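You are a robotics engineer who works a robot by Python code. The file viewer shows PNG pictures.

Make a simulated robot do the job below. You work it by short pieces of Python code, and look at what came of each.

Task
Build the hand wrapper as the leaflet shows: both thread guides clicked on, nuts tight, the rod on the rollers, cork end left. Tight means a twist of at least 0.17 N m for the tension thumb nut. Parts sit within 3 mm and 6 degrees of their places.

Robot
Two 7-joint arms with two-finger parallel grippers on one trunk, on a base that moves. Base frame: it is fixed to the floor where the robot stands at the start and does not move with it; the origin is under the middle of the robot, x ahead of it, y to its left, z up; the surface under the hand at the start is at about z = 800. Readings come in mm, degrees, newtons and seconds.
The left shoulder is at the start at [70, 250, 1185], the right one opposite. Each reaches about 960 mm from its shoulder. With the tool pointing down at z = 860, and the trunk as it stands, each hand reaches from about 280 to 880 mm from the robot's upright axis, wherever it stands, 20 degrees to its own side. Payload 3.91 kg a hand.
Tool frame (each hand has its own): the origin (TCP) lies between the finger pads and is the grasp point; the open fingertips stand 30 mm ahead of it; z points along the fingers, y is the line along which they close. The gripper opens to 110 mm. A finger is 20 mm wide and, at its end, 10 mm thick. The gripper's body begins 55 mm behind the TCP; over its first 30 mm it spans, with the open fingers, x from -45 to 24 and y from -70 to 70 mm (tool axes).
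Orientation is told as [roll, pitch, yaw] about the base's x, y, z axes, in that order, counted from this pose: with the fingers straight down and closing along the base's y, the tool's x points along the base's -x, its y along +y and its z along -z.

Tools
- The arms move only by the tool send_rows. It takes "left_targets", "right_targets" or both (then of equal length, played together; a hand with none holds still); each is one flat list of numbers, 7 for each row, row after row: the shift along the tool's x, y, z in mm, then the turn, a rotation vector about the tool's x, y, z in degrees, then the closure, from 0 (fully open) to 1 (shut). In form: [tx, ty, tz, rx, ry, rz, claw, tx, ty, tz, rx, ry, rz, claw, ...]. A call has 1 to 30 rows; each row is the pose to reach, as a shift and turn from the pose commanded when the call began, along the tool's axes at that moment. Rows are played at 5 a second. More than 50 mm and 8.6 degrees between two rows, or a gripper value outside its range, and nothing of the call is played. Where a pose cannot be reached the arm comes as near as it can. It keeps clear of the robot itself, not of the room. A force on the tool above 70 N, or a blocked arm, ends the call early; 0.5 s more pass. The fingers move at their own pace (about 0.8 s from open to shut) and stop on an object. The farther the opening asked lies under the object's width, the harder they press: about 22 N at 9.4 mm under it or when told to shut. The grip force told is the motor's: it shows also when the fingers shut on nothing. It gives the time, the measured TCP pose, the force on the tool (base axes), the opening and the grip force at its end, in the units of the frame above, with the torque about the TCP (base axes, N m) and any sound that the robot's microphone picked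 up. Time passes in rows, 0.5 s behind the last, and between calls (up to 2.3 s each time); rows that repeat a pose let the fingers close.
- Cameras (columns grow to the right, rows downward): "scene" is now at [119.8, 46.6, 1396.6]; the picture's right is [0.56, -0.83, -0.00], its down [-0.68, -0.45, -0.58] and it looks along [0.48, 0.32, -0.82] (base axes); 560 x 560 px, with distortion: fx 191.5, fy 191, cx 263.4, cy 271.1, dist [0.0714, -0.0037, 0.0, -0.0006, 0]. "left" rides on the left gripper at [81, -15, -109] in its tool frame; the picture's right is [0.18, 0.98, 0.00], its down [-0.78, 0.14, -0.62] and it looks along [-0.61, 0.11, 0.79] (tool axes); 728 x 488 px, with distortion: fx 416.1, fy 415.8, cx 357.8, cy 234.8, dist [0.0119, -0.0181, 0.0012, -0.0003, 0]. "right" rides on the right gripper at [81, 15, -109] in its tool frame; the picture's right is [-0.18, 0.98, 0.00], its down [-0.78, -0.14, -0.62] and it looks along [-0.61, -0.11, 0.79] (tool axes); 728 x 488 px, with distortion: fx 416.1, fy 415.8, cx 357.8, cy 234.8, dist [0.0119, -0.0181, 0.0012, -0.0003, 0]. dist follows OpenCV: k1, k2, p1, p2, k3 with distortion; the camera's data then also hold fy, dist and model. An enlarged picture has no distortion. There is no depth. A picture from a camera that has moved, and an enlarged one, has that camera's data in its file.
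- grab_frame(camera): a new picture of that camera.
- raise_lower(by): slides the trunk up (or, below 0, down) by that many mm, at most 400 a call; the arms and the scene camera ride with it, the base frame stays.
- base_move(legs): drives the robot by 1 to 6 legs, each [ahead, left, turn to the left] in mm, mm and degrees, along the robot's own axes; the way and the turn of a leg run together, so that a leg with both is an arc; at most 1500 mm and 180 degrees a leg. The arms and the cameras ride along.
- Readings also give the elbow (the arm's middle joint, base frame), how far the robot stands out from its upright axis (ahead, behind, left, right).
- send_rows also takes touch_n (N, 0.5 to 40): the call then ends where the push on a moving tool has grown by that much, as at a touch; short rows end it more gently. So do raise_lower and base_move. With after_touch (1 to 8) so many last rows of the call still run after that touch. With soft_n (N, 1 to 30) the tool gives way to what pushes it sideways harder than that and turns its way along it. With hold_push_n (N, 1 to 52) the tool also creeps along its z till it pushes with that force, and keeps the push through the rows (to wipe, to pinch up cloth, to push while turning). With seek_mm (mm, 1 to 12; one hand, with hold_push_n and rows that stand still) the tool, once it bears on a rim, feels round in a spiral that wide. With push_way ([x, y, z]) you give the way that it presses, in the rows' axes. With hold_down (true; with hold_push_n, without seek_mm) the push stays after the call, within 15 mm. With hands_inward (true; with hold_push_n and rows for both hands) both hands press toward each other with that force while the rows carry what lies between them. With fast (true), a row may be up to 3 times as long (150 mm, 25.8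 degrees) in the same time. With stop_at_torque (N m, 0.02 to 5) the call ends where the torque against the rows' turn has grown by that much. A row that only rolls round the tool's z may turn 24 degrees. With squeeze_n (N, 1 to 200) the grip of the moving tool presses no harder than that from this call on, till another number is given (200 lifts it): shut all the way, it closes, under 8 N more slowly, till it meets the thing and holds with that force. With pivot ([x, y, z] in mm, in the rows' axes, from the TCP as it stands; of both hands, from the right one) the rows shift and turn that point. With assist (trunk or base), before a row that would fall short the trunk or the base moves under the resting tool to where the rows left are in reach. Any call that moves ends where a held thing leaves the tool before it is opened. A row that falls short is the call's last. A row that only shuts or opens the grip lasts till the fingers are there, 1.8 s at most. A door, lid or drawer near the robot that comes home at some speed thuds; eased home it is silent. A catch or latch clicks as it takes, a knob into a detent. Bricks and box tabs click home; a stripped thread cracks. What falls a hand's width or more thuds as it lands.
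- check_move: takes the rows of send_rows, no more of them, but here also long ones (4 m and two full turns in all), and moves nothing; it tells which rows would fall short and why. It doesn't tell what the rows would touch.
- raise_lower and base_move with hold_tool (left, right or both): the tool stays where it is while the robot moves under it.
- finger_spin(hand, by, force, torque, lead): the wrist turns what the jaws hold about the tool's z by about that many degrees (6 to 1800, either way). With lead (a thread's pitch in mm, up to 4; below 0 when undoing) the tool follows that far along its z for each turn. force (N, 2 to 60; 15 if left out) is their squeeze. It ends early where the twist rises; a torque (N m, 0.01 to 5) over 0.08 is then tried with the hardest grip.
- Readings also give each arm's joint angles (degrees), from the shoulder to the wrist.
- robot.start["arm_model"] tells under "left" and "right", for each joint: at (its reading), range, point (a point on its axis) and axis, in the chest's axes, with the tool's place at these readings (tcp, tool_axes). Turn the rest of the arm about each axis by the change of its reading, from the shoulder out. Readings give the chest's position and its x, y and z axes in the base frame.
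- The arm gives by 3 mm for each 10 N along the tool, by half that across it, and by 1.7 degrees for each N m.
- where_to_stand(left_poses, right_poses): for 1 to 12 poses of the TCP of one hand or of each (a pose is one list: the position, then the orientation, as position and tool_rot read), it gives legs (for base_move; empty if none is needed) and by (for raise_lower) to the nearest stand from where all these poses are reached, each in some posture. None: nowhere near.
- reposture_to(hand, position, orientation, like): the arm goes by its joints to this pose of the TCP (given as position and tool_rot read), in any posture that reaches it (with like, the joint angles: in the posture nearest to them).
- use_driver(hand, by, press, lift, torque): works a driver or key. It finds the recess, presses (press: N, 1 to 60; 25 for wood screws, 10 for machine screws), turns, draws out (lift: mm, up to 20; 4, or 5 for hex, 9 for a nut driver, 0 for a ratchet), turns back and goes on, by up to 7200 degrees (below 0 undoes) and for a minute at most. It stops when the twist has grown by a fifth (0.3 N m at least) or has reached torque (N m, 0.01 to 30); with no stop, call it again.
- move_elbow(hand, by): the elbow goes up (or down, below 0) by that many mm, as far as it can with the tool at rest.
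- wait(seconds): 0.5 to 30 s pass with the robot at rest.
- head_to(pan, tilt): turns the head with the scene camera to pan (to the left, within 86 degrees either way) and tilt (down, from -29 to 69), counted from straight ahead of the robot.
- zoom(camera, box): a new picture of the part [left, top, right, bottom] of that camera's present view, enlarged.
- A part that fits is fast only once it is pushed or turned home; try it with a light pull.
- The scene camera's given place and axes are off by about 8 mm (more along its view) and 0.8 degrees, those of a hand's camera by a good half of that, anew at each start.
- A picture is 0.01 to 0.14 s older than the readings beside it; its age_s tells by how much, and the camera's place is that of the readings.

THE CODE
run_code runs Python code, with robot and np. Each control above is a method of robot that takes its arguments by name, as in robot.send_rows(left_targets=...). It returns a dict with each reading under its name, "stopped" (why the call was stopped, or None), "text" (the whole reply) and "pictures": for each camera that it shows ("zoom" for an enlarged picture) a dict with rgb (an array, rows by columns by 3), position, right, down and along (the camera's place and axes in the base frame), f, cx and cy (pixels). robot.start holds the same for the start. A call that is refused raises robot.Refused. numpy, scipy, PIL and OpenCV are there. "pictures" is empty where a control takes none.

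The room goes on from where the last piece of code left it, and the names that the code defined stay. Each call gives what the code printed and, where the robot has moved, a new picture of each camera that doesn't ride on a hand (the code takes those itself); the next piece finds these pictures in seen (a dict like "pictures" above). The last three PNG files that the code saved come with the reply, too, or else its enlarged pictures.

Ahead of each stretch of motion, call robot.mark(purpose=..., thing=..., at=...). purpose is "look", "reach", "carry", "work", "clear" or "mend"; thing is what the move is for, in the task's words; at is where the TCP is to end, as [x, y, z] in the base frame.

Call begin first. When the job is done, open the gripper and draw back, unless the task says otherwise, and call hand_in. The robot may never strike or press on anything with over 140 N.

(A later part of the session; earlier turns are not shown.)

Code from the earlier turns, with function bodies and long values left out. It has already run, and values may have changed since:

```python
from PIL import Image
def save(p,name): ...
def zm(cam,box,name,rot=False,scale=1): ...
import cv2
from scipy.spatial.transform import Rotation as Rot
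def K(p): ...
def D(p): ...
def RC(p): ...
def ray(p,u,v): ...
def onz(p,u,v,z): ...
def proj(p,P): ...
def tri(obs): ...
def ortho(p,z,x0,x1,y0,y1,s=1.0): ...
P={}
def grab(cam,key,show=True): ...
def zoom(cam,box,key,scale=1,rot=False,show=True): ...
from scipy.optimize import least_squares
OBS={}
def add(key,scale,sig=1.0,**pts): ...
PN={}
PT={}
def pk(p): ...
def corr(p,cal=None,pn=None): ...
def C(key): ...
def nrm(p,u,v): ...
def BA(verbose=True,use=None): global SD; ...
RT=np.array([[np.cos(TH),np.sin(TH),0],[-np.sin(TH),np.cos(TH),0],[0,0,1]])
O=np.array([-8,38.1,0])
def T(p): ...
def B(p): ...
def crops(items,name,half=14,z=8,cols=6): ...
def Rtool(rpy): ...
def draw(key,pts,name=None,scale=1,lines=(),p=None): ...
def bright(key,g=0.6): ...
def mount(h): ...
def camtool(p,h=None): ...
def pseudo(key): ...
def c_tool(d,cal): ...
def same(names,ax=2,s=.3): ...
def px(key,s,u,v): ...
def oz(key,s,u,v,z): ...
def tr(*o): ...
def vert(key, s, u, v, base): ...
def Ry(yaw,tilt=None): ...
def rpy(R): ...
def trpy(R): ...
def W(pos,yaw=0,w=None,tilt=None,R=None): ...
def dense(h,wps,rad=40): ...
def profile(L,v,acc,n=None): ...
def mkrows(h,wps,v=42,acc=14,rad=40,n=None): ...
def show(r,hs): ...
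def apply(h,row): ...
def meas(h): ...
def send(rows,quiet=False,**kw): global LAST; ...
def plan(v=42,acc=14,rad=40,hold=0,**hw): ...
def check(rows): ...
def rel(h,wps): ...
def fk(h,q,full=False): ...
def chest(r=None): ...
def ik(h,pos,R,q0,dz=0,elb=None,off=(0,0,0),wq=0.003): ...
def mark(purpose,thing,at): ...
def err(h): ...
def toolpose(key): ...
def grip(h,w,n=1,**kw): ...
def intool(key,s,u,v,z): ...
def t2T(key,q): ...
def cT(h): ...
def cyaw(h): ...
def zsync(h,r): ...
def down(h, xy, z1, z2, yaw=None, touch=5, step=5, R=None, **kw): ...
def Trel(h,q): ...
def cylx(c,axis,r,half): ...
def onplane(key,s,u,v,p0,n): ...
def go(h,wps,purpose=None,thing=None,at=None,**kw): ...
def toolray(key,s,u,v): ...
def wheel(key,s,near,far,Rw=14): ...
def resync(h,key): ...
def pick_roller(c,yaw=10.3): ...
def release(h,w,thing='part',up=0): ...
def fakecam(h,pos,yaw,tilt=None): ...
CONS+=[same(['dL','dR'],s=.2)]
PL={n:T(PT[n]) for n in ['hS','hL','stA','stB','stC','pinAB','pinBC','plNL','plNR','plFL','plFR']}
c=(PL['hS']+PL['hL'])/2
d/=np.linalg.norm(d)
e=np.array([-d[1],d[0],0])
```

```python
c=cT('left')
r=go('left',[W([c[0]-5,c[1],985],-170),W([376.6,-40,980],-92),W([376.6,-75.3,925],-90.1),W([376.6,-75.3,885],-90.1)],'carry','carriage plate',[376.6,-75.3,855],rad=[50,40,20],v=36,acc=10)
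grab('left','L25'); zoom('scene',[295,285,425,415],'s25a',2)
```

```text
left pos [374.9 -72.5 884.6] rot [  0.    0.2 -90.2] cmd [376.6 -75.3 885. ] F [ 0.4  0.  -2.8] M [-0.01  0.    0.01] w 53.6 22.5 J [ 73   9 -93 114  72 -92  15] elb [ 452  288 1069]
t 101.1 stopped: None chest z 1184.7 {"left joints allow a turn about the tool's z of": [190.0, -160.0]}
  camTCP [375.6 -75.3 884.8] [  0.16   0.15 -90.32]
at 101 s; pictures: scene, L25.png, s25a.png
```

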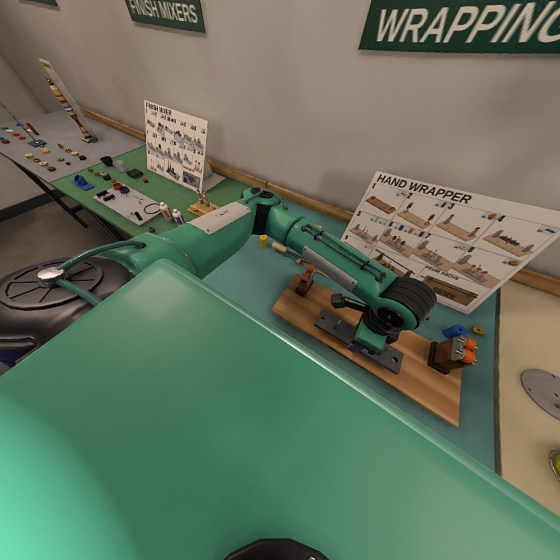

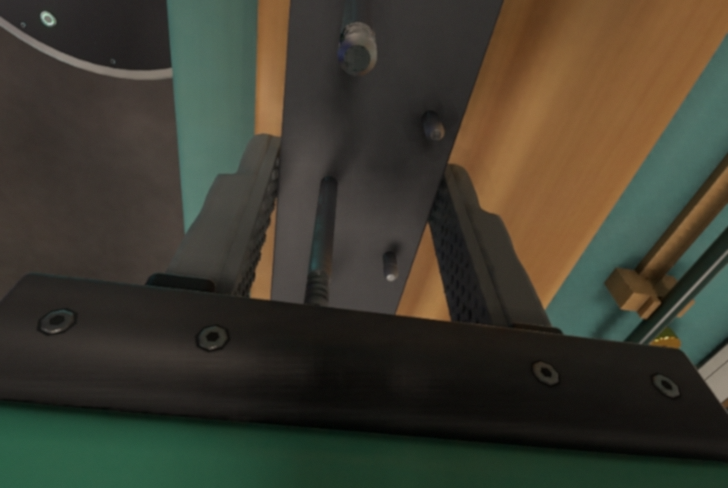

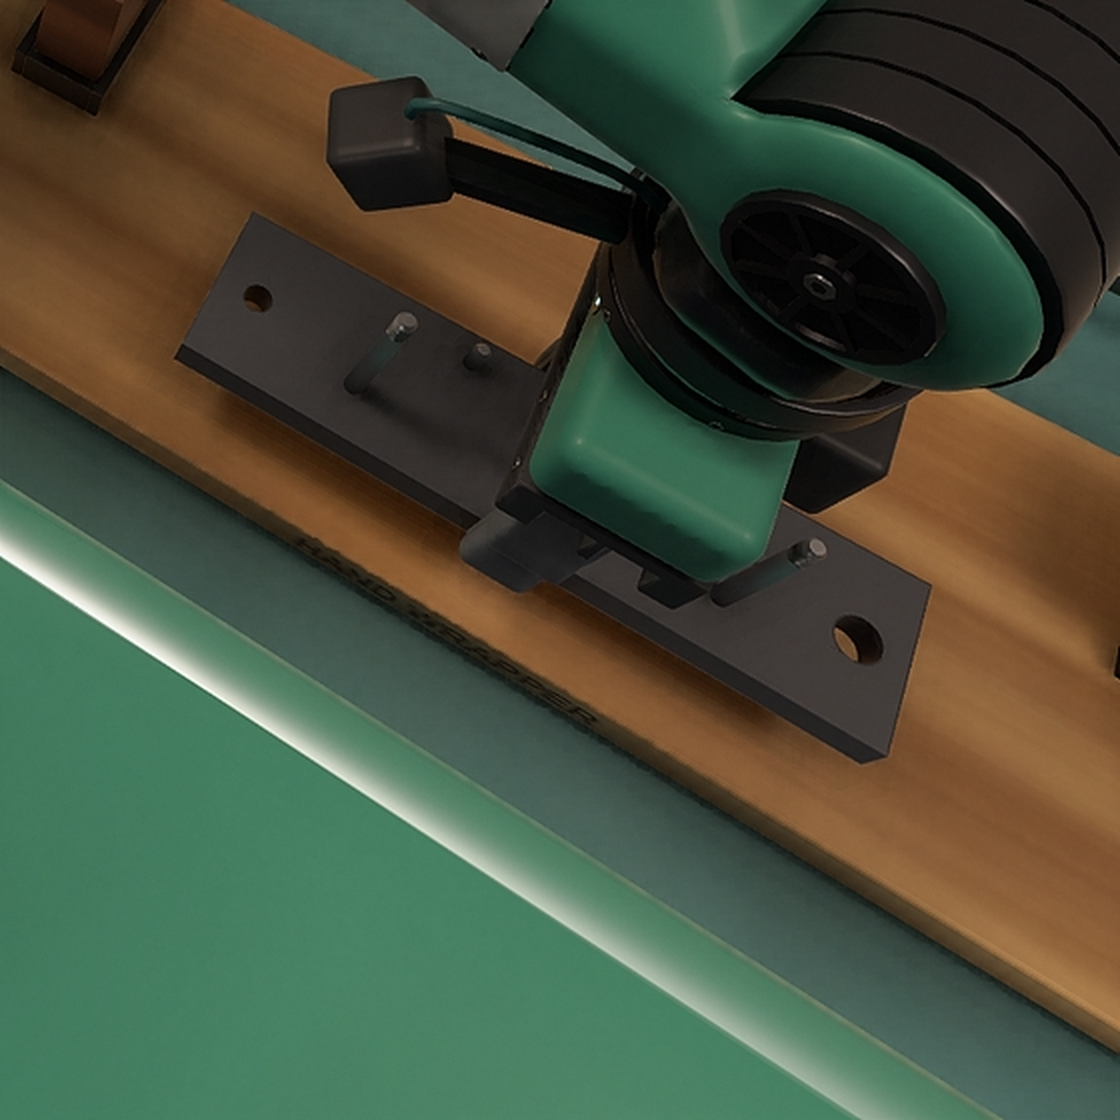

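```python
add('s25a',2,1,sLNRb=(97,116),sLNLb=(11,70))
names=BA(False)
PM=dict(hS=(92,0,0),hL=(-92,0,0),stA=(-56,10,56),stB=(0,10,56),stC=(56,10,56),pinAB=(-28,-17.1,11.8),pinBC=(28,-17.1,11.8),plNL=(-106,26.8,0),plNR=(-106,-26.8,0),plFL=(106,26.8,0),plFR=(106,-26.8,0))
def rigid(model,obs,x0,pri=(1e3,1e3,1e3,1.0,1.0,1e3)):
    def X(x,n): return Rot.from_euler('xyz',x[3:],degrees=True).apply(model[n])+x[:3]
    def f(x):
        e=[]
        for key,s,n,(u,v),sg in obs:
            p,uu,vv=px(key,s,u,v); e+=list((proj(p,B(X(x,n)))[0]-[uu,vv])/sg)
        return np.r_[e,(x-np.array(x0))/np.array(pri)]
    s=least_squares(f,np.array(x0,float)); print('res',np.round(s.fun[:-6],1)); return s.x,(lambda n:X(s.x,n))
so=[('s25a',2,n,uv,0.7) for n,uv in dict(hS=(257,298),hL=(858,639),stC=(404,322),stA=(814,549),pinBC=(482,350),plFR=(253,211),plNR=(931,586),plNL=(888,757)).items()]
ho=[('L25',1,n,uv,1.5) for n,uv in dict(stC=(356,61),pinBC=(435,133),pinAB=(392,277)).items()]
for o in (so,ho,so+ho):
    x,X=rigid(PM,o,[376,-75,865,0,0,90]); print(x,X('hS'),X('hL'))
print(T(PT['dL']),T(PT['dR']))
```

```text
res [ 0.2  0.4 -0.1  0.4  0.5 -0.4  0.1 -0.2  0.5 -0.1 -1.   0.3  0.9 -0.3 -1.1 -0.1]
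[375.93 -72.41 865.45  -0.97   0.3   89.72] [376.37  19.59 864.97] [ 375.48 -164.41  865.94]
res [-0.  -0.2 -0.1  0.5  0.2 -0.2]
[375.51 -73.85 865.78   0.31  -0.45  90.42] [374.83  18.14 866.5 ] [ 376.19 -165.85  865.06]
res [ 1.1  0.5 -0.3  0.6  4.8 -0.1  3.9  0.5  1.8  0.2 -0.6  0.  -0.4 -0.1 -0.8  0.1 -0.7 -4.7  1.1 -1.   0.2 -0.9]
[375.58 -72.66 866.23  -0.42  -0.66  90.1 ] [375.43  19.33 867.29] [ 375.74 -164.66  865.17]
[376.52  16.63 841.89] [ 376.13 -167.66  841.9 ]
at 101 s; pictures: none, as the robot has not moved
```

```python
zoom('scene',[415,320,495,400],'s25b',1.5)
zoom('scene',[235,195,325,285],'s25c',1.5)
```

```text
at 101 s; pictures: s25b.png, s25c.png
```

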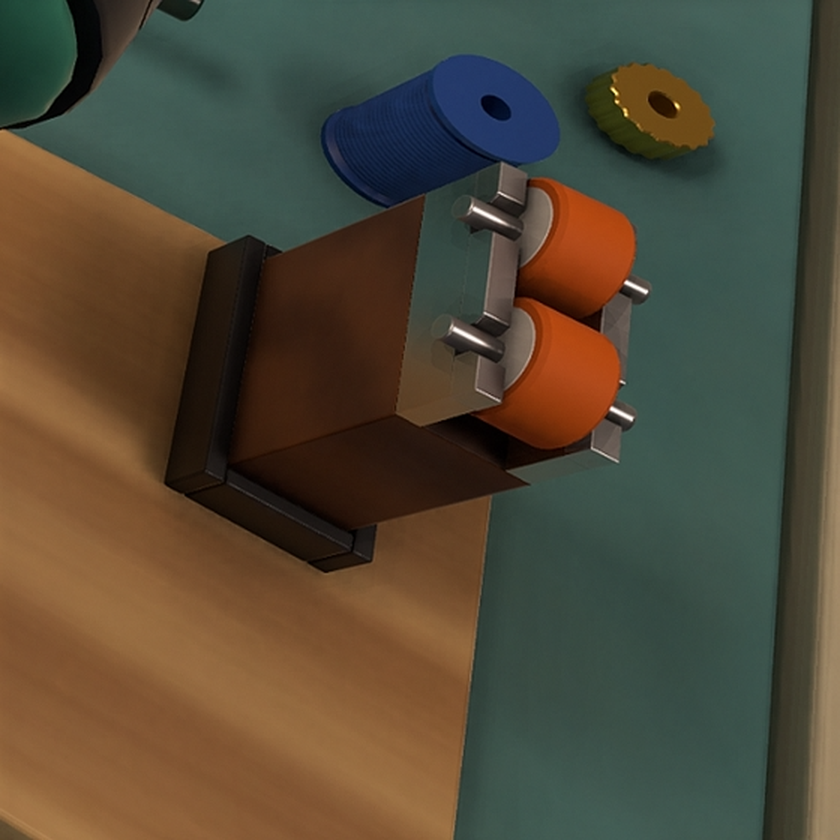

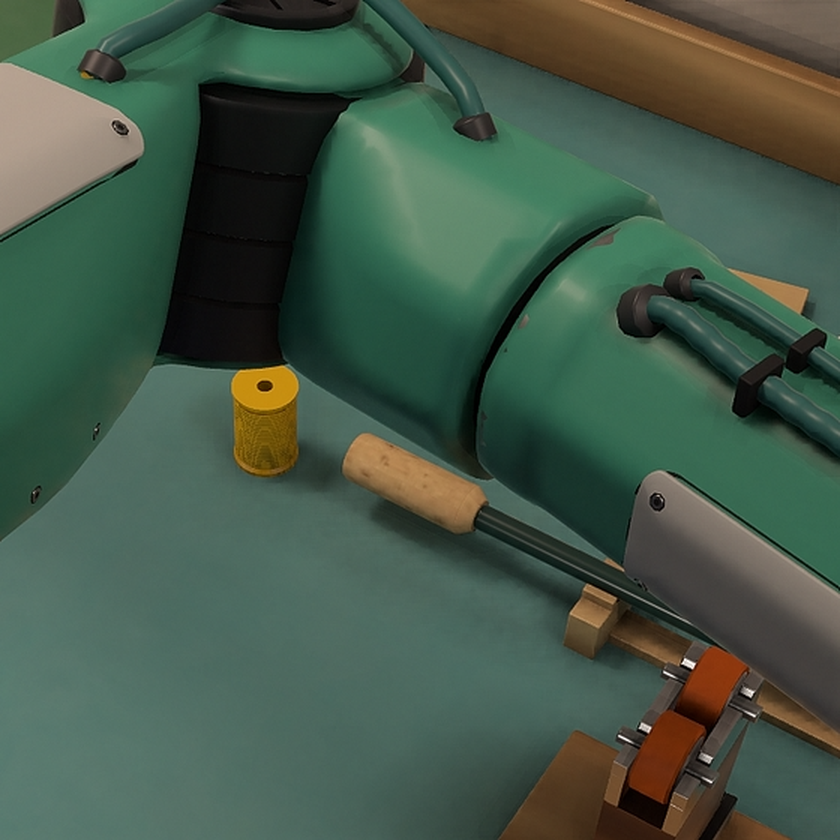

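```python
add('s25b',1.5,0.8,blu=(495,107),n3=(663,104),sRNLb=(165,484),sRNRb=(327,572),RpLn=(489,396),RpRn=(606,457))
add('s25c',1.5,0.7,yel=(264,385),trFR=(808,289),bFL=(576,730))
add('s11a',1.5,1,sRNLb=(176,486),sRNRb=(338,575))
names=BA(); print(PN[pk(P['s25a'])],PN[pk(P['s22b'])])
for o in (so,ho,so+ho):
    x,X=rigid(PM,o,[376,-75,865,0,0,90]); print(x,X('hS'),X('hL'))
print(T(PT['dL']),T(PT['dR']))
```

```text
scene [-0.18 -0.37  0.32 -1.81  8.28 -0.69] -0.0001 +- [0.07 0.08 0.06 0.87 0.93 1.11]
left [-0.13 -0.04  0.29  0.12  0.52  9.73] 0.0004 +- [0.07 0.05 0.04 0.29 0.61 0.86]
right [ 0.01 -0.33 -0.36  5.5   1.05  0.92] 0.0001 +- [0.12 0.1  0.08 0.59 0.76 0.96]
rms 0.52 pose noise rms [0.04 0.04 0.03 0.34 0.39 0.16]
[ 0.01  0.03  0.04 -0.02 -0.08  0.2 ] [-0.03  0.01 -0.02  0.2   0.13  0.06]
res [ 0.2  0.4 -0.1  0.4  0.5 -0.4  0.1 -0.2  0.5 -0.1 -1.   0.3  0.9 -0.2 -1.1 -0.1]
[376.16 -72.43 865.23  -0.99   0.31  89.66] [376.7   19.56 864.73] [ 375.61 -164.43  865.72]
res [-0.  -0.2 -0.   0.5  0.1 -0.2]
[375.49 -73.82 865.82   0.31  -0.44  90.43] [374.8   18.17 866.52] [ 376.17 -165.82  865.12]
res [ 0.8  0.5 -0.2  0.7  4.7  0.   4.   0.6  1.7  0.2 -0.8 -0.  -0.4 -0.2 -0.8  0.2 -0.6 -4.6  1.3 -1.   0.3 -0.9]
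[375.61 -72.59 866.35  -0.47  -0.69  90.07] [375.5   19.41 867.45] [ 375.71 -164.58  865.24]
[376.51  16.67 842.04] [ 376.12 -167.56  842.06]
at 101 s; pictures: none, as the robot has not moved
```

```python
c=cT('left')
r=down('left',c[:2]+[0.4,-2.7],878,851,touch=9,yaw=-90.0,step=4)
zoom('scene',[295,285,425,415],'s26a',2)
```

```text
left pos [375.2 -73.6 855.8] rot [  0.    0.  -90.3] cmd [377. -78. 851.] F [-1.   0.9 -0.9] M [0.07 0.1  0.  ] w 53.6 21.9 J [ 72   8 -95 112  70 -90  14] elb [ 447  288 1056]
t 103.6 stopped: stopped in row 9 (left hand): the force on the tool changed by as much as was asked; the commanded pose now lies on the row's line, as far along as the tool got chest z 1183.6 {"left joints allow a turn about the tool's z of": [190.0, -170.0], 'stopped in row 9 (left hand)': "the force on the tool changed by as much as was asked; the commanded pose now lies on the row's line, as far along as the tool got"}
  camTCP [377.6 -76.3 856.2] [ -0.07   0.2  -90.23]
at 104 s; pictures: scene, s26a.png
```

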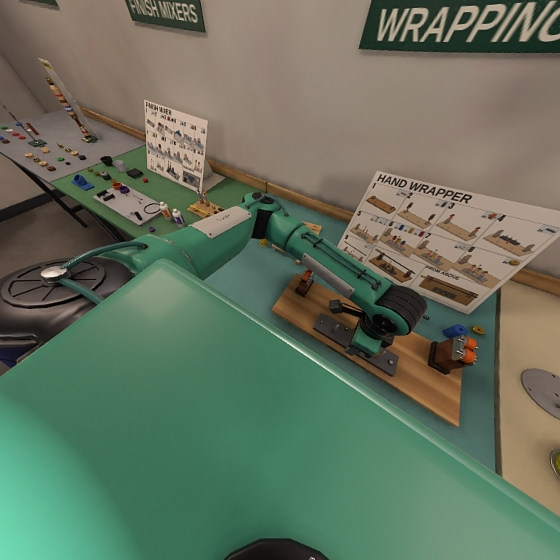

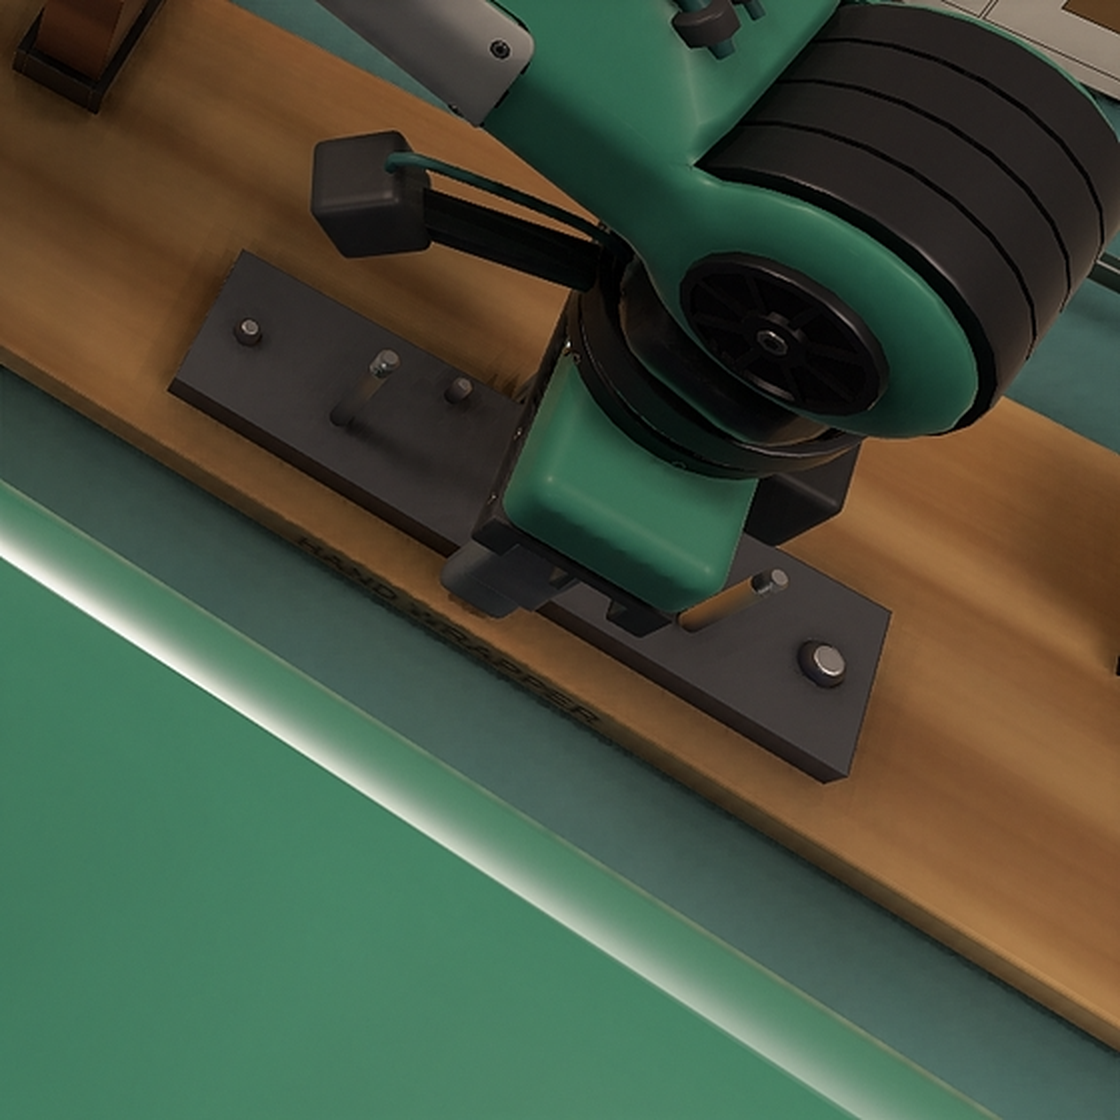

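```python
grab('left','L26',False); zoom('left',[320,30,480,300],'l26a',show=False)
def ringpts(c,hd,R=4.6):
    t=np.linspace(0,2*np.pi,41)[:,None]; d=np.array([np.cos(np.radians(hd)),np.sin(np.radians(hd)),0])
    return np.array([B(x) for x in np.array(c)+R*(np.cos(t)*d+np.sin(t)*np.array([0,0,1]))])
def cropdraw(key,lines,c,half,out=420):
    q=C(key); uv=proj(q,B(c))[0]; z=out/(2*half); 
    M=np.array([[z,0,out/2-z*uv[0]],[0,z,out/2-z*uv[1]]]); im=cv2.warpAffine((255*(np.asarray(q['rgb'])/255.)**.7).astype(np.uint8),M,(out,out),flags=cv2.INTER_CUBIC)
    for L in lines:
        w=(proj(q,L)-uv)*z+out/2; cv2.polylines(im,[np.round(w*16).astype(np.int32)],False,(255,0,255),1,cv2.LINE_AA,4)
    return im
gS,gT=T(PT['gSr']),T(PT['gTr']); print(gS,gT,T(PT['gSc']),T(PT['gTc']))
def gl(g,hd): return [ringpts(g,hd)]+cylx([g[0],g[1],802.3+10],[0,0,1],7.5,10)
ims=[cropdraw('l11c',gl(gS,30),gS,80),cropdraw('s1c',gl(gS,30),gS,20),cropdraw('l11c',gl(gS,30),[gS[0],gS[1],812],110)]
ims2=[cropdraw('rf2',gl(gT,-40),gT,30),cropdraw('s1c',gl(gT,-40),gT,15),cropdraw('rf2',gl(gT,-40),[gT[0],gT[1],812],45)]
Image.fromarray(np.vstack([np.hstack(ims),np.hstack(ims2)])).save('t1.png')
```

```text
[779.72 421.9  850.64] [640.15 235.15 910.58] [779.44 421.42 825.14] [640.51 235.04 825.45]
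at 104 s; pictures: t1.png
```

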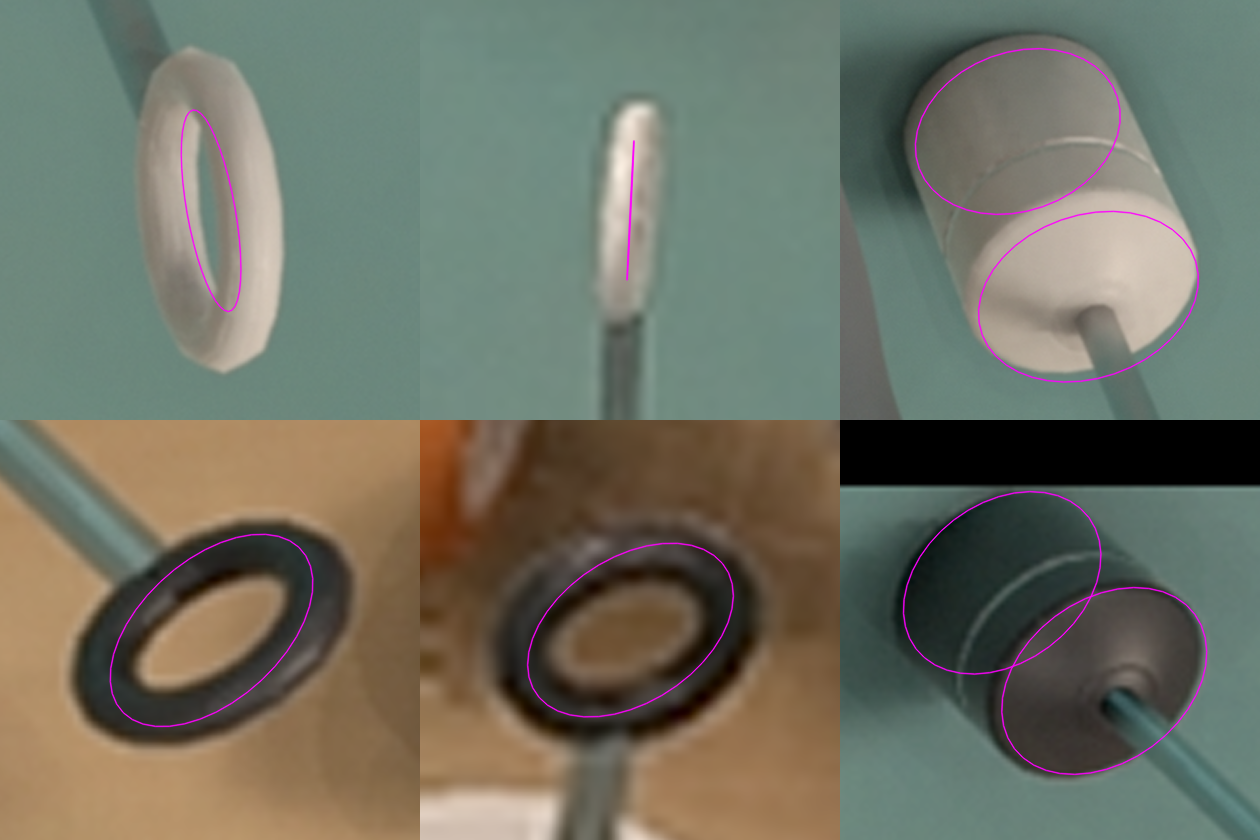

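```python
resync('left','L26')
release('left',70,'carriage plate')
c=cT('left')
r=go('left',[W([c[0],c[1],995],-88,70),W([770,410,995],-61,32),W([779.5,421.6,900],-60,32)],'reach','short thread guide',[779.5,421.6,837],rad=[45,50])
grab('left','L27'); zoom('left',[270,50,450,230],'l27a',1.5)
zoom('scene',[295,285,425,415],'s27a',2)
```

```text
resync by [0.57 1.74 0.4 ] PN None
left pos [779.4 423.1 900.2] rot [ -0.1   0.3 -59.9] cmd [779.5 421.6 900. ] F [-0.4 -0.3  0.5] M [-0.02 -0.01 -0.01] w 32.3 0.1 J [ 78  34 -78  43  79 -87 -52] elb [ 407  459 1117]
t 109.1 stopped: None chest z 1182.6 {"left joints allow a turn about the tool's z of": [120.0, -220.0]}
  camTCP [780.  421.5 901.6] [ -0.12   0.32 -60.09]
at 109 s; pictures: scene, L27.png, l27a.png, s27a.png
```

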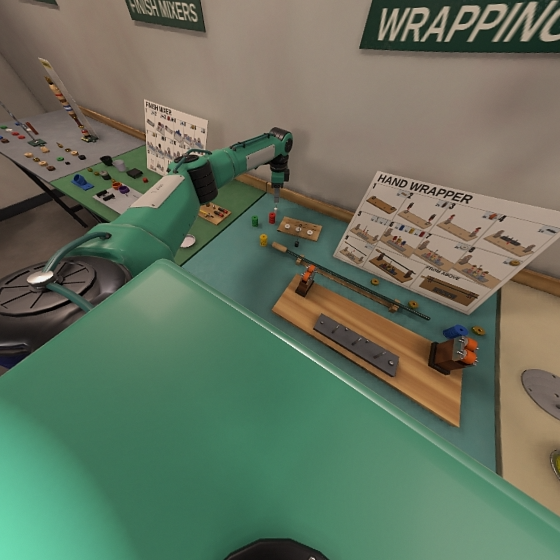

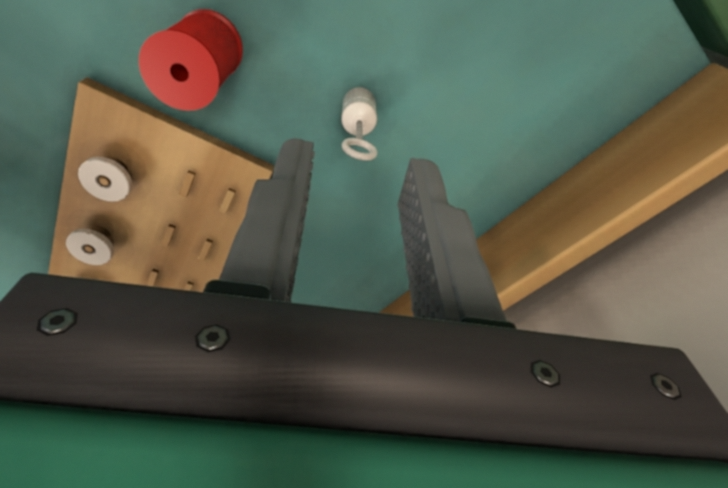

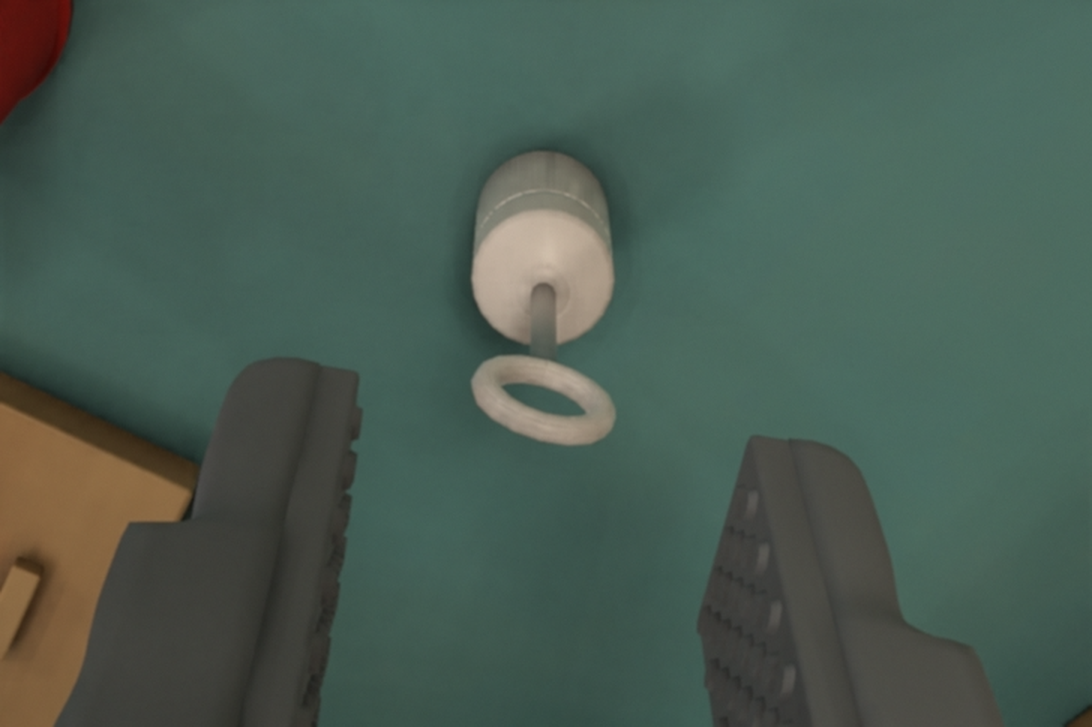

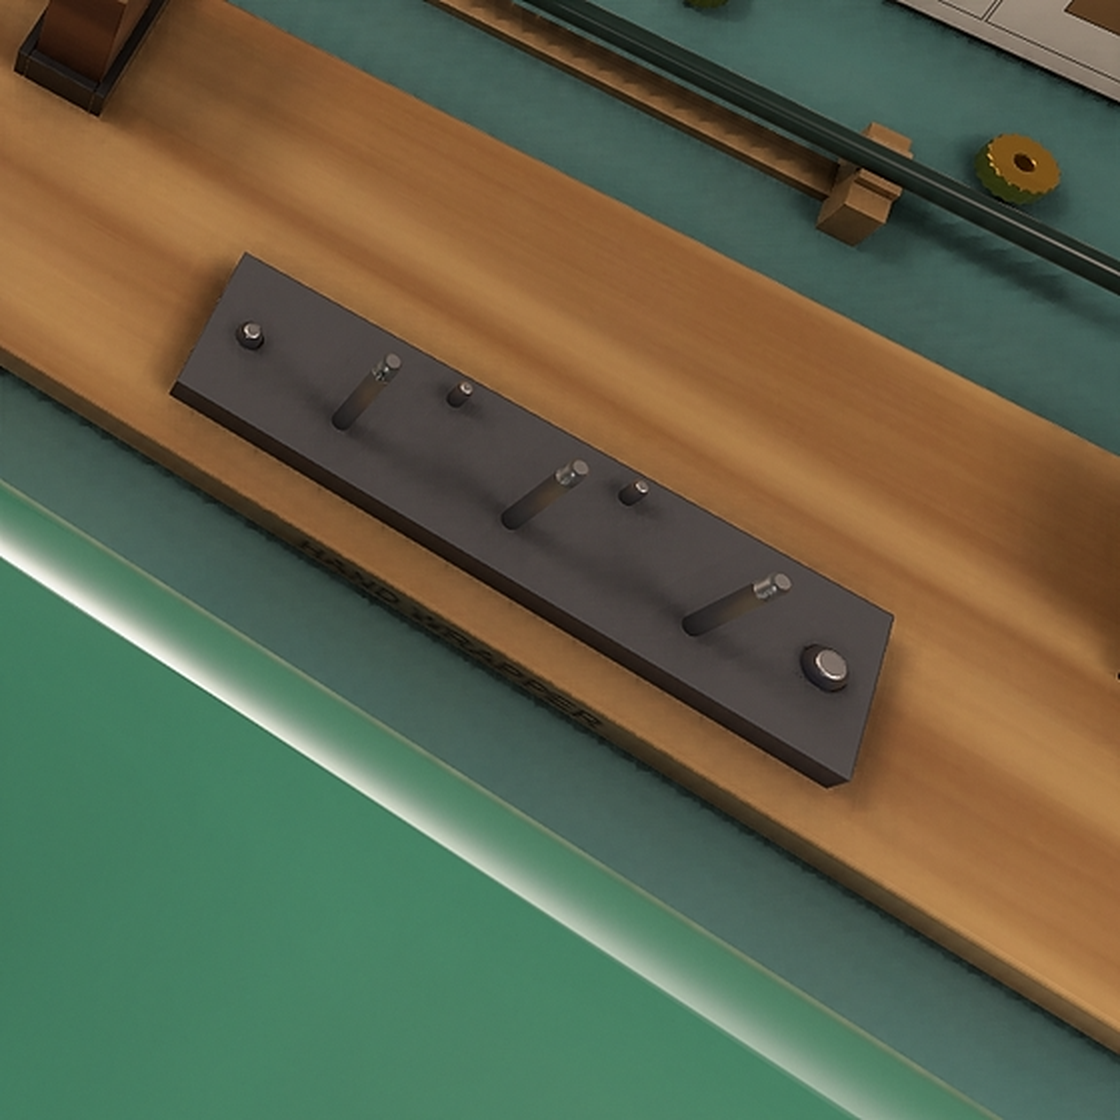

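```python
add('s27a',2,0.7,fC=(392,362),fB=(580,467),fA=(783,581),fpC=(466,387),fpA=(642,486),dL=(252,329),dR=(830,663),n2=(1025,162),sLNRb=(99,115),sLNLb=(14,71),fFR=(245,252),fNR=(894,616),fNL=(850,778))
add('l27a',1.5,1.5,gSr=(543,400),gSc=(543,292))
add('L27',1,0.5,red=(179,72),w1=(104,181),w2=(88,249))
save(P['l26a'],'l26a.png'); save(P['L26'],'L26.png')
```

```text
at 109 s; pictures: l26a.png, L26.png
```

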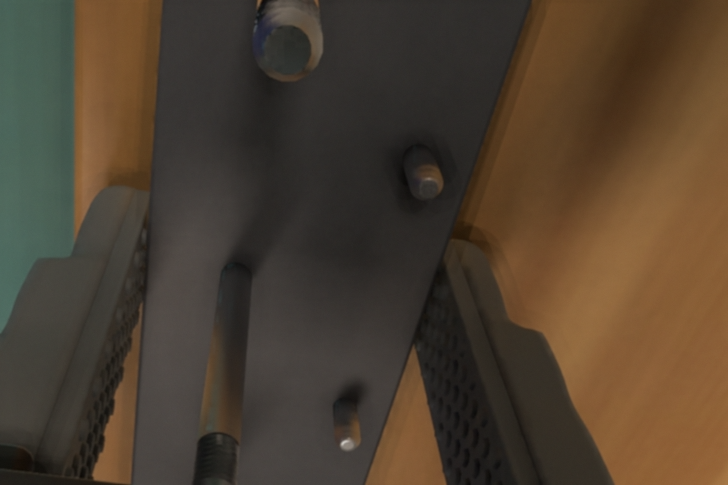

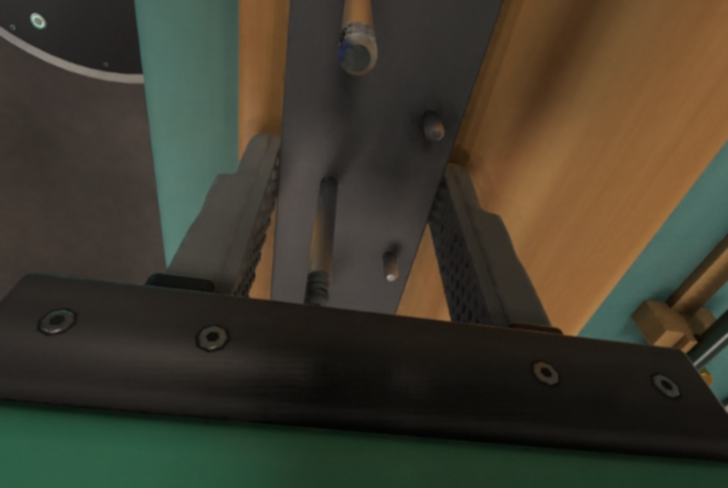

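```python
add('l26a',1,2,fC=(286,50),fpC=(428,187),fpA=(347,445))
CONS+=[same(['fpA','fpC'],s=.2),same(['fA','fB','fC'],s=.2),lambda d,c:[(d['fC'][2]-d['fpC'][2]-44.2)/.3],lambda d,c:[(np.linalg.norm(d['fpA']-d['fpC'])-56)/.15]]
names=BA()
for n in ['fC','fpC','fpA','gSr','gSc','dL','dR']: print(n,T(PT[n]),SD[n])
def fitring(key,c,hd0,thr,box=None,Rm=5.0,rt=1.5):
    # silhouette fit of a torus by edge strength
    q=C(key); im=cv2.GaussianBlur(np.asarray(q['rgb']).astype(np.float32),(0,0),1.0)
    best=[]
    for hd in np.arange(hd0-25,hd0+25.1,1):
        sc=[]
        uv=proj(q,ringpts(c,hd,Rm)); dist=np.linalg.norm(B(c)-q['position']); rp=rt*q['f']/(RC(q)[2]@(B(c)-q['position']))
        m=np.zeros(im.shape[:2],np.uint8); cv2.polylines(m,[np.round(uv*16).astype(np.int32)],True,255,int(round(2*rp)),cv2.LINE_AA,4)
        ys,xs=np.nonzero(m); x0,x1,y0,y1=xs.min()-8,xs.max()+9,ys.min()-8,ys.max()+9
        tm=m[y0:y1,x0:x1].astype(np.float32); f=thr(im)[y0-6:y1+6,x0-6:x1+6].astype(np.float32)
        best.append((cv2.matchTemplate(f,tm,cv2.TM_CCOEFF_NORMED).max(),hd))
    return max(best)
gS=T(PT['gSr'])
fS=lambda im:np.clip((im[...,0]-im[...,1]+25)/25,0,1)
print(fitring('l27a',gS,30,fS),fitring('l11c',gS,30,fS))
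gT=T(PT['gTr']); fT=lambda im:np.clip((90-im[...,0])/30,0,1)
print(fitring('rf2',gT,-50,fT),fitring('s1c',gT,-50,fT),fitring('s6a',gT,-50,fT))
resync('left','L27'); print(cT('left'))
```

```text
scene [-0.18 -0.38  0.32 -1.62  8.26 -0.46] -0.0001 +- [0.07 0.07 0.06 0.82 0.9  1.08]
left [-0.16 -0.03  0.27  0.07  0.5   9.89] 0.0004 +- [0.07 0.05 0.04 0.26 0.6  0.83]
right [-0.01 -0.32 -0.36  5.5   1.01  1.06] 0.0001 +- [0.12 0.1  0.08 0.59 0.75 0.93]
rms 0.55 pose noise rms [0.04 0.04 0.04 0.33 0.4  0.16]
  out L27 w1 [0.45 4.21]
fC [367.06 -19.81 891.54] [0.53 0.38 1.46]
fpC [394.5  -47.99 847.38] [0.73 0.4  1.45]
fpA [ 394.13 -104.04  847.49] [0.72 0.41 1.42]
gSr [780.47 422.01 850.45] [0.43 0.41 1.1 ]
gSc [780.57 422.04 824.19] [0.44 0.42 1.14]
dL [376.56  16.75 842.5 ] [0.5  0.34 1.47]
dR [ 376.14 -167.18  842.49] [0.72 0.46 1.47]
(np.float32(0.7439749), np.float64(29.0)) (np.float32(0.8547774), np.float64(21.0))
(np.float32(0.71223533), np.float64(-48.0)) (np.float32(0.7136337), np.float64(-63.0)) (np.float32(0.76501197), np.float64(-53.0))
resync by [ 0.7  -0.05  1.68] PN [-0.04  0.05 -0.13  0.07 -0.    0.01]
[780.2  421.55 901.68]
at 109 s; pictures: none, as the robot has not moved
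```

```python
del OBS[('L27','w1')]
r=go('left',[W([780.5,422.0,865],-60,30),W([780.5,422.0,836.5],-60,30)],v=22,acc=9,rad=15)
r=grip('left',0)
assert 14<r['left_grip_width']<17
grab('left','L28',False); zoom('left',[290,100,430,240],'l28a',1.2)
c=cT('left')
r=go('left',[W([c[0],c[1],1000],-55),W([394.2,-104,990],0.5),W([394.2,-104,897],0.5)],'carry','short thread guide',[394.2,-104,870],rad=[70,50])
grab('left','L29'); zoom('left',[290,80,430,220],'l29a',1.5)
```

```text
left pos [778.2 423.5 833.8] rot [  0.    0.1 -60. ] cmd [780.5 422.  836.5] F [ 0.  -0.7 -0.1] M [-0.02  0.01  0.  ] w 29.9 0.0 J [ 74  31 -80  37  80 -80 -54] elb [ 414  444 1089]
t 110.6 stopped: None chest z 1182.4 {"left joints allow a turn about the tool's z of": [110.0, -230.0]}
  camTCP [779.1 422.5 834.3] [ -0.13   0.03 -60.15]
left pos [778.3 423.7 833.6] rot [ -0.1   0.1 -60. ] cmd [780.5 422.  836.5] F [ 0.4 -0.4 -0.3] M [-0.01 -0.01  0.01] w 15.3 21.8 J [ 74  31 -80  37  80 -80 -54] elb [ 414  444 1089]
t 111.2 stopped: None chest z 1182.4 {"left joints allow a turn about the tool's z of": [110.0, -230.0]}
  camTCP [779.2 422.7 834.2] [ -0.17   0.1  -60.14]
left pos [ 392.5 -101.5  895.7] rot [0.1 0.  0.2] cmd [ 394.2 -104.   897. ] F [-0.1  0.1  0.8] M [0.05 0.01 0.02] w 15.3 21.9 J [ 75   5 -92 108  75 -92 104] elb [ 459  266 1080]
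t 116.8 stopped: None chest z 1181.6 {"left joints allow a turn about the tool's z of": [270.0, -80.0]}
  camTCP [ 393.  -104.1  895.6] [ 0.03 -0.09  0.16]
at 117 s; pictures: scene, l28a.png, L29.png, l29a.png
```

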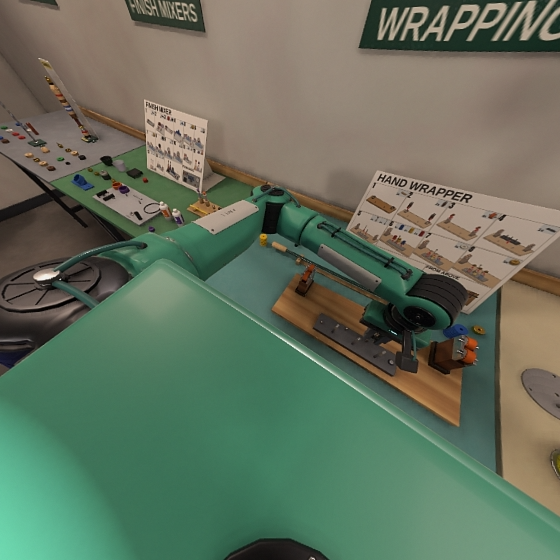

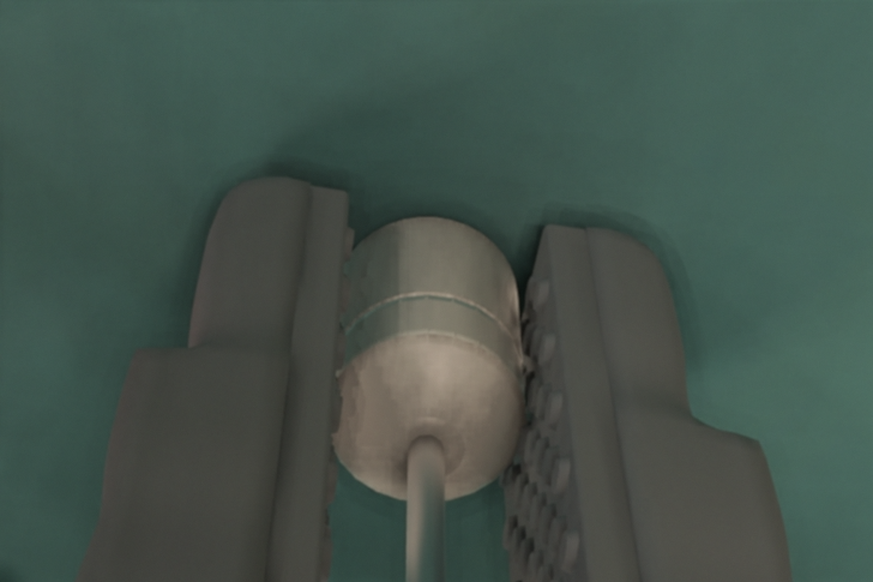

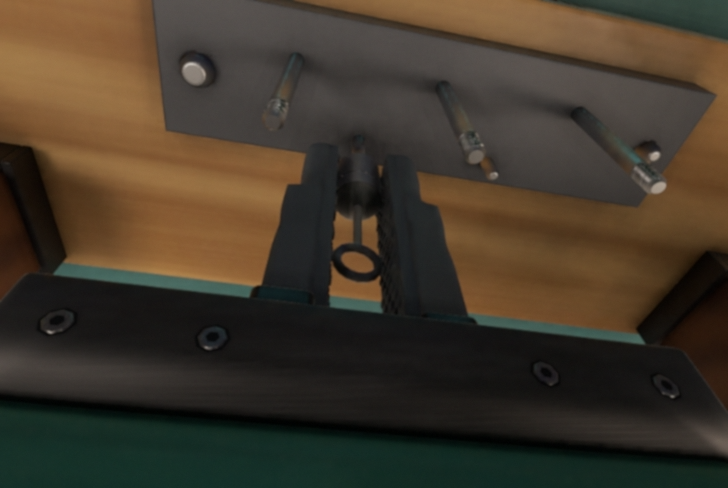

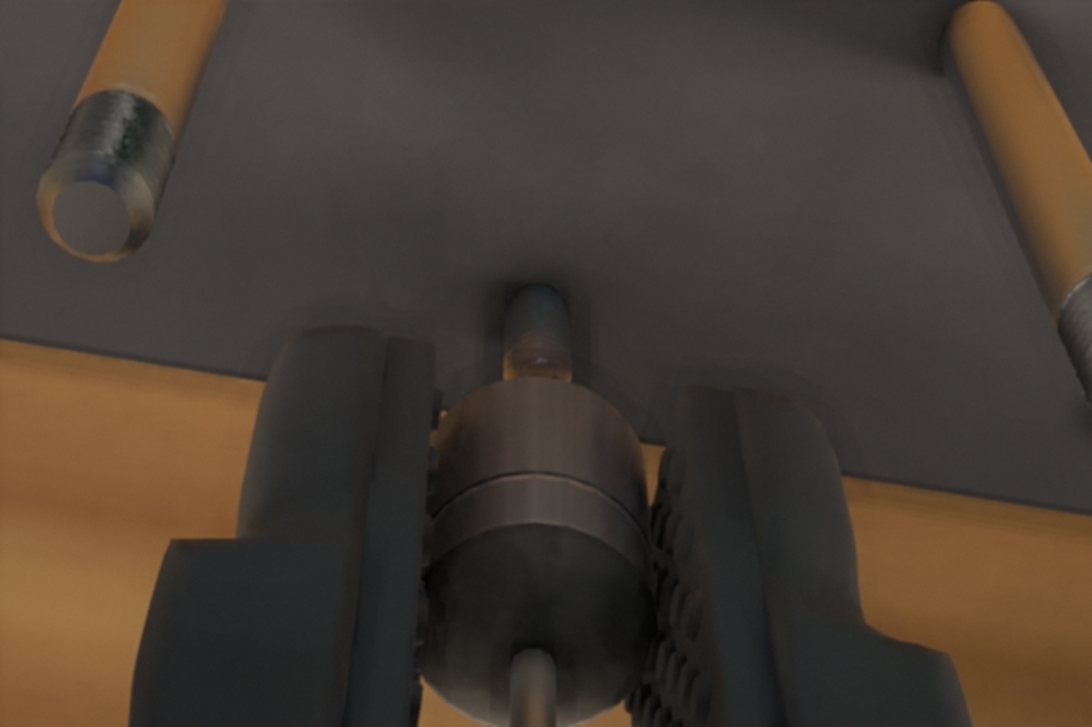

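```python
zoom('left',[300,200,420,300],'l29b',1.2); zoom('left',[440,120,680,220],'l29c',1.5)
add('l29a',1.5,2,fA=(94,218),fpA=(538,372))
add('L29',1,0.5,dR=(196,73),fNR=(167,129),fFR=(640,206))
```

```text
at 117 s; pictures: l29b.png, l29c.png
```

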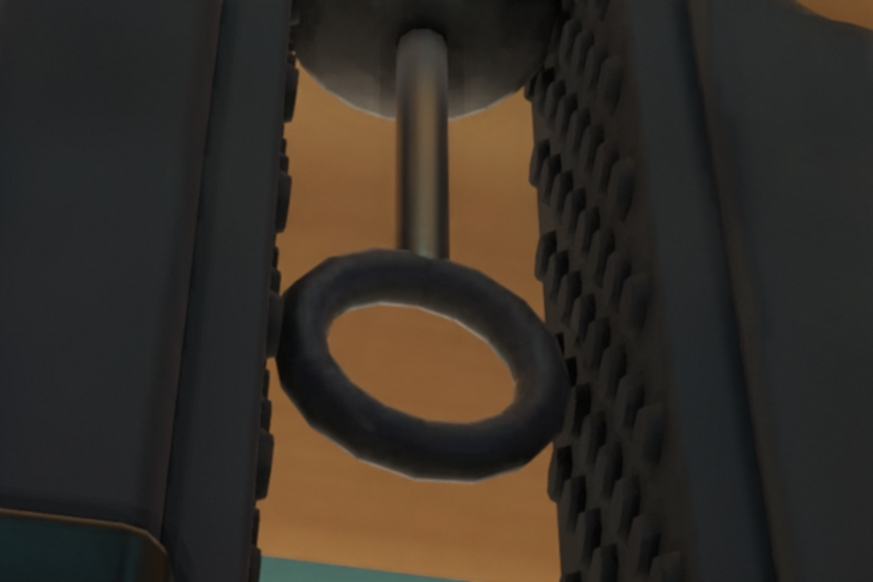

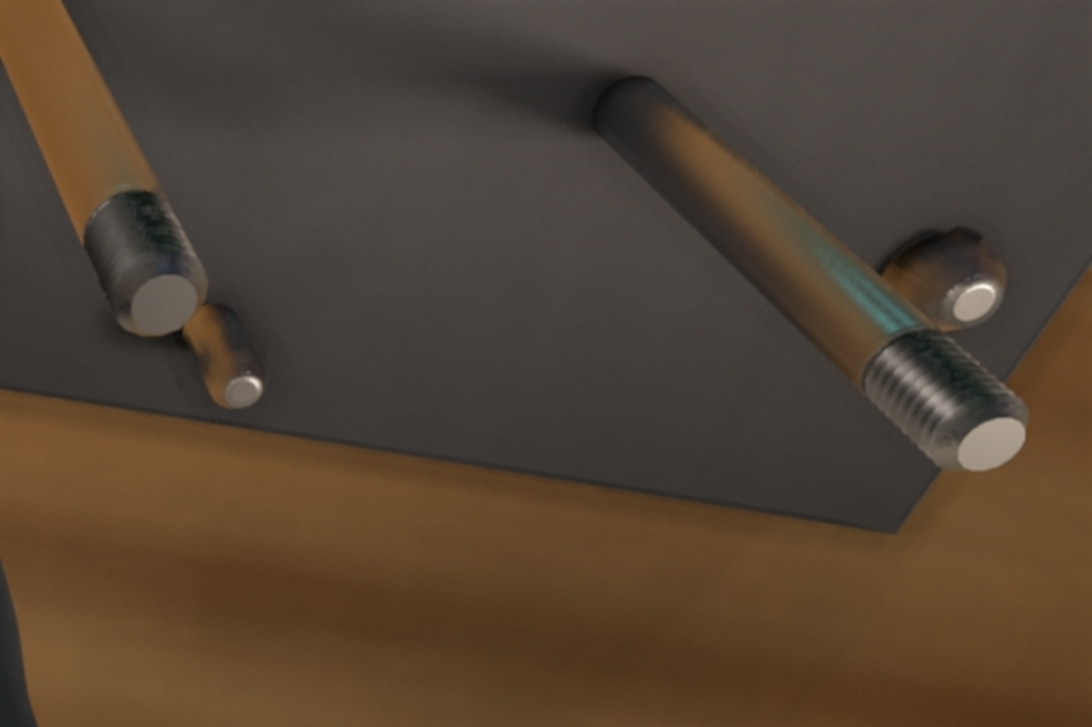

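```python
add('l29c',1.5,2,fB=(164,305),fC=(992,444),fpC=(243,391),dL=(974,303),fFR=(897,533)); del OBS[('L29','fFR')]
names=BA()
for n in ['fA','fB','fC','fpC','fpA','fFR','fNR']: print(n,T(PT[n]),SD[n])
for zb in [31,32,33,34]:
    print(zb,'ring',intool('l29b',1.2,423,365,zb-48.2),'cap',intool('l29a',1.5,532,664,zb-22),'bottom near',intool('l29a',1.5,540,377,zb))
resync('left','L29'); t,R=toolpose('L29'); print(cT('left'),trpy(R)); print(R.T@(PT['fpA']-t))
g=t2T('L29',intool('l29b',1.2,423,365,32-48.2)); fR=lambda im:np.clip((90-im[...,0])/30,0,1); print(fitring('l29b',g,90,fR))
```

```text
scene [-0.17 -0.36  0.33 -1.72  8.37 -0.25] -0.0001 +- [0.07 0.07 0.06 0.81 0.9  1.06]
left [-0.16 -0.03  0.28 -0.01  0.54  9.96] 0.0004 +- [0.07 0.05 0.04 0.26 0.6  0.82]
right [-0.   -0.33 -0.35  5.53  1.01  1.14] 0.0001 +- [0.11 0.1  0.07 0.59 0.75 0.93]
rms 0.52 pose noise rms [0.04 0.04 0.03 0.34 0.41 0.15]
fA [ 366.66 -131.95  892.56] [0.46 0.35 1.11]
fB [366.8  -75.78 892.55] [0.41 0.36 1.1 ]
fC [366.74 -19.64 892.55] [0.36 0.36 1.08]
fpC [394.03 -47.83 848.24] [0.42 0.34 1.1 ]
fpA [ 393.43 -103.91  848.2 ] [0.45 0.34 1.11]
fFR [403.58  29.84 837.06] [0.45 0.61 1.27]
fNR [ 388.04 -170.34  865.14] [39.74 10.32 62.48]
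31 ring [ -0.11  -0.15 -17.2 ] cap [-0.02 -0.22  9.  ] bottom near [ 8.24 -1.1  31.  ]
32 ring [ -0.99   0.01 -16.2 ] cap [-0.69 -0.1  10.  ] bottom near [ 7.74 -1.   32.  ]
33 ring [ -1.88   0.16 -15.2 ] cap [-1.36  0.02 11.  ] bottom near [ 7.24 -0.91 33.  ]
34 ring [ -2.76   0.32 -14.2 ] cap [-2.04  0.14 12.  ] bottom near [ 6.74 -0.81 34.  ]
resync by [-0.77 -0.34 -1.12] PN [-0.04 -0.01 -0.08 -0.31  0.38  0.06]
[ 393.43 -104.34  895.88] [-0.01 -0.14  0.22]
[ 0.11  0.45 47.68]
(np.float32(0.4341082), np.float64(86.0))
at 117 s; pictures: none, as the robot has not moved
```

```python
def ringfit2(key,s,hole_px,c0,hd0,thr):
    q=C(key); im=cv2.GaussianBlur(np.asarray(q['rgb']).astype(np.float32),(0,0),0.7); m=thr(im).astype(np.uint8)
    n,lab=cv2.connectedComponents(m); u,v=int(hole_px[0]/s),int(hole_px[1]/s); mm=(lab==lab[v,u]).astype(np.uint8)
    big=cv2.resize(mm.astype(np.float32),None,fx=3,fy=3,interpolation=cv2.INTER_LINEAR)>0.5
    ct=max(cv2.findContours(big.astype(np.uint8),cv2.RETR_EXTERNAL,cv2.CHAIN_APPROX_NONE)[0],key=len)[:,0,:].astype(float); ct=(ct+.5)/3-.5; ct=ct[::max(1,len(ct)//60)]
    ds=np.array([ray(q,*p) for p in ct]); o=q['position']; c0=np.array(c0,float)
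    def f(x):
        t=np.linspace(0,2*np.pi,361)[:,None]; d=np.array([np.cos(np.radians(x[2])),np.sin(np.radians(x[2])),0])
        pts=(np.r_[x[:2],c0[2]]+x[3]*(np.cos(t)*d+np.sin(t)*np.array([0,0,1])))@RT+O-o
        dist=np.linalg.norm(np.cross(pts[None],ds[:,None]),axis=2).min(1)
        return np.r_[(dist-x[4])/.05,(x[3]-5)/.3,(x[4]-1.4)/.3]
    r=least_squares(f,[c0[0],c0[1],hd0,5,1.4],diff_step=1e-5); return np.round(r.x,2),np.sqrt((r.fun**2).mean()).round(2),len(ct)
print(ringfit2('l29b',1.2,(423,365),g,90,lambda im:im[...,0]>100))
print(ringfit2('l27a',1.5,(543,400),gS,30,lambda im:im[...,0]-im[...,1]<-12))
print(ringfit2('rf2',1.5,(941,233),gT,-52,lambda im:im[...,0]>75))
```

```text
(array([ 394.08, -104.43,   84.32,    6.  ,    1.38]), np.float64(0.67), 61)
(array([780.57, 421.95,  24.42,   5.53,   1.29]), np.float64(0.77), 65)
(array([640.37, 235.07, -49.97,   4.59,   1.4 ]), np.float64(1.05), 74)
at 117 s; pictures: none, as the robot has not moved
```

```python
c=cT('left')
r=down('left',c[:2]+[-0.2,0.5],887,865,touch=5,yaw=5.9,step=4)
grab('left','L30',False); zoom('left',[290,100,430,240],'l30a',1.2)
```

```text
left pos [ 392.3 -101.3  870.1] rot [0.  0.2 5.7] cmd [ 393.2 -103.8  865. ] F [ 0.   0.5 -0.4] M [-0.06  0.02  0.01] w 15.3 22.2 J [ 73   5 -94 107  72 -90 109] elb [ 454  264 1069]
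t 120.0 stopped: stopped in row 13 (left hand): the force on the tool changed by as much as was asked; the commanded pose now lies on the row's line, as far along as the tool got chest z 1182.9 {"left joints allow a turn about the tool's z of": [280.0, -70.0], 'heard': 'snap', 'stopped in row 13 (left hand)': "the force on the tool changed by as much as was asked; the commanded pose now lies on the row's line, as far along as the tool got"}
  camTCP [ 393.9 -105.   870. ] [-0.04  0.15  5.58]
at 120 s; pictures: scene, l30a.png
```

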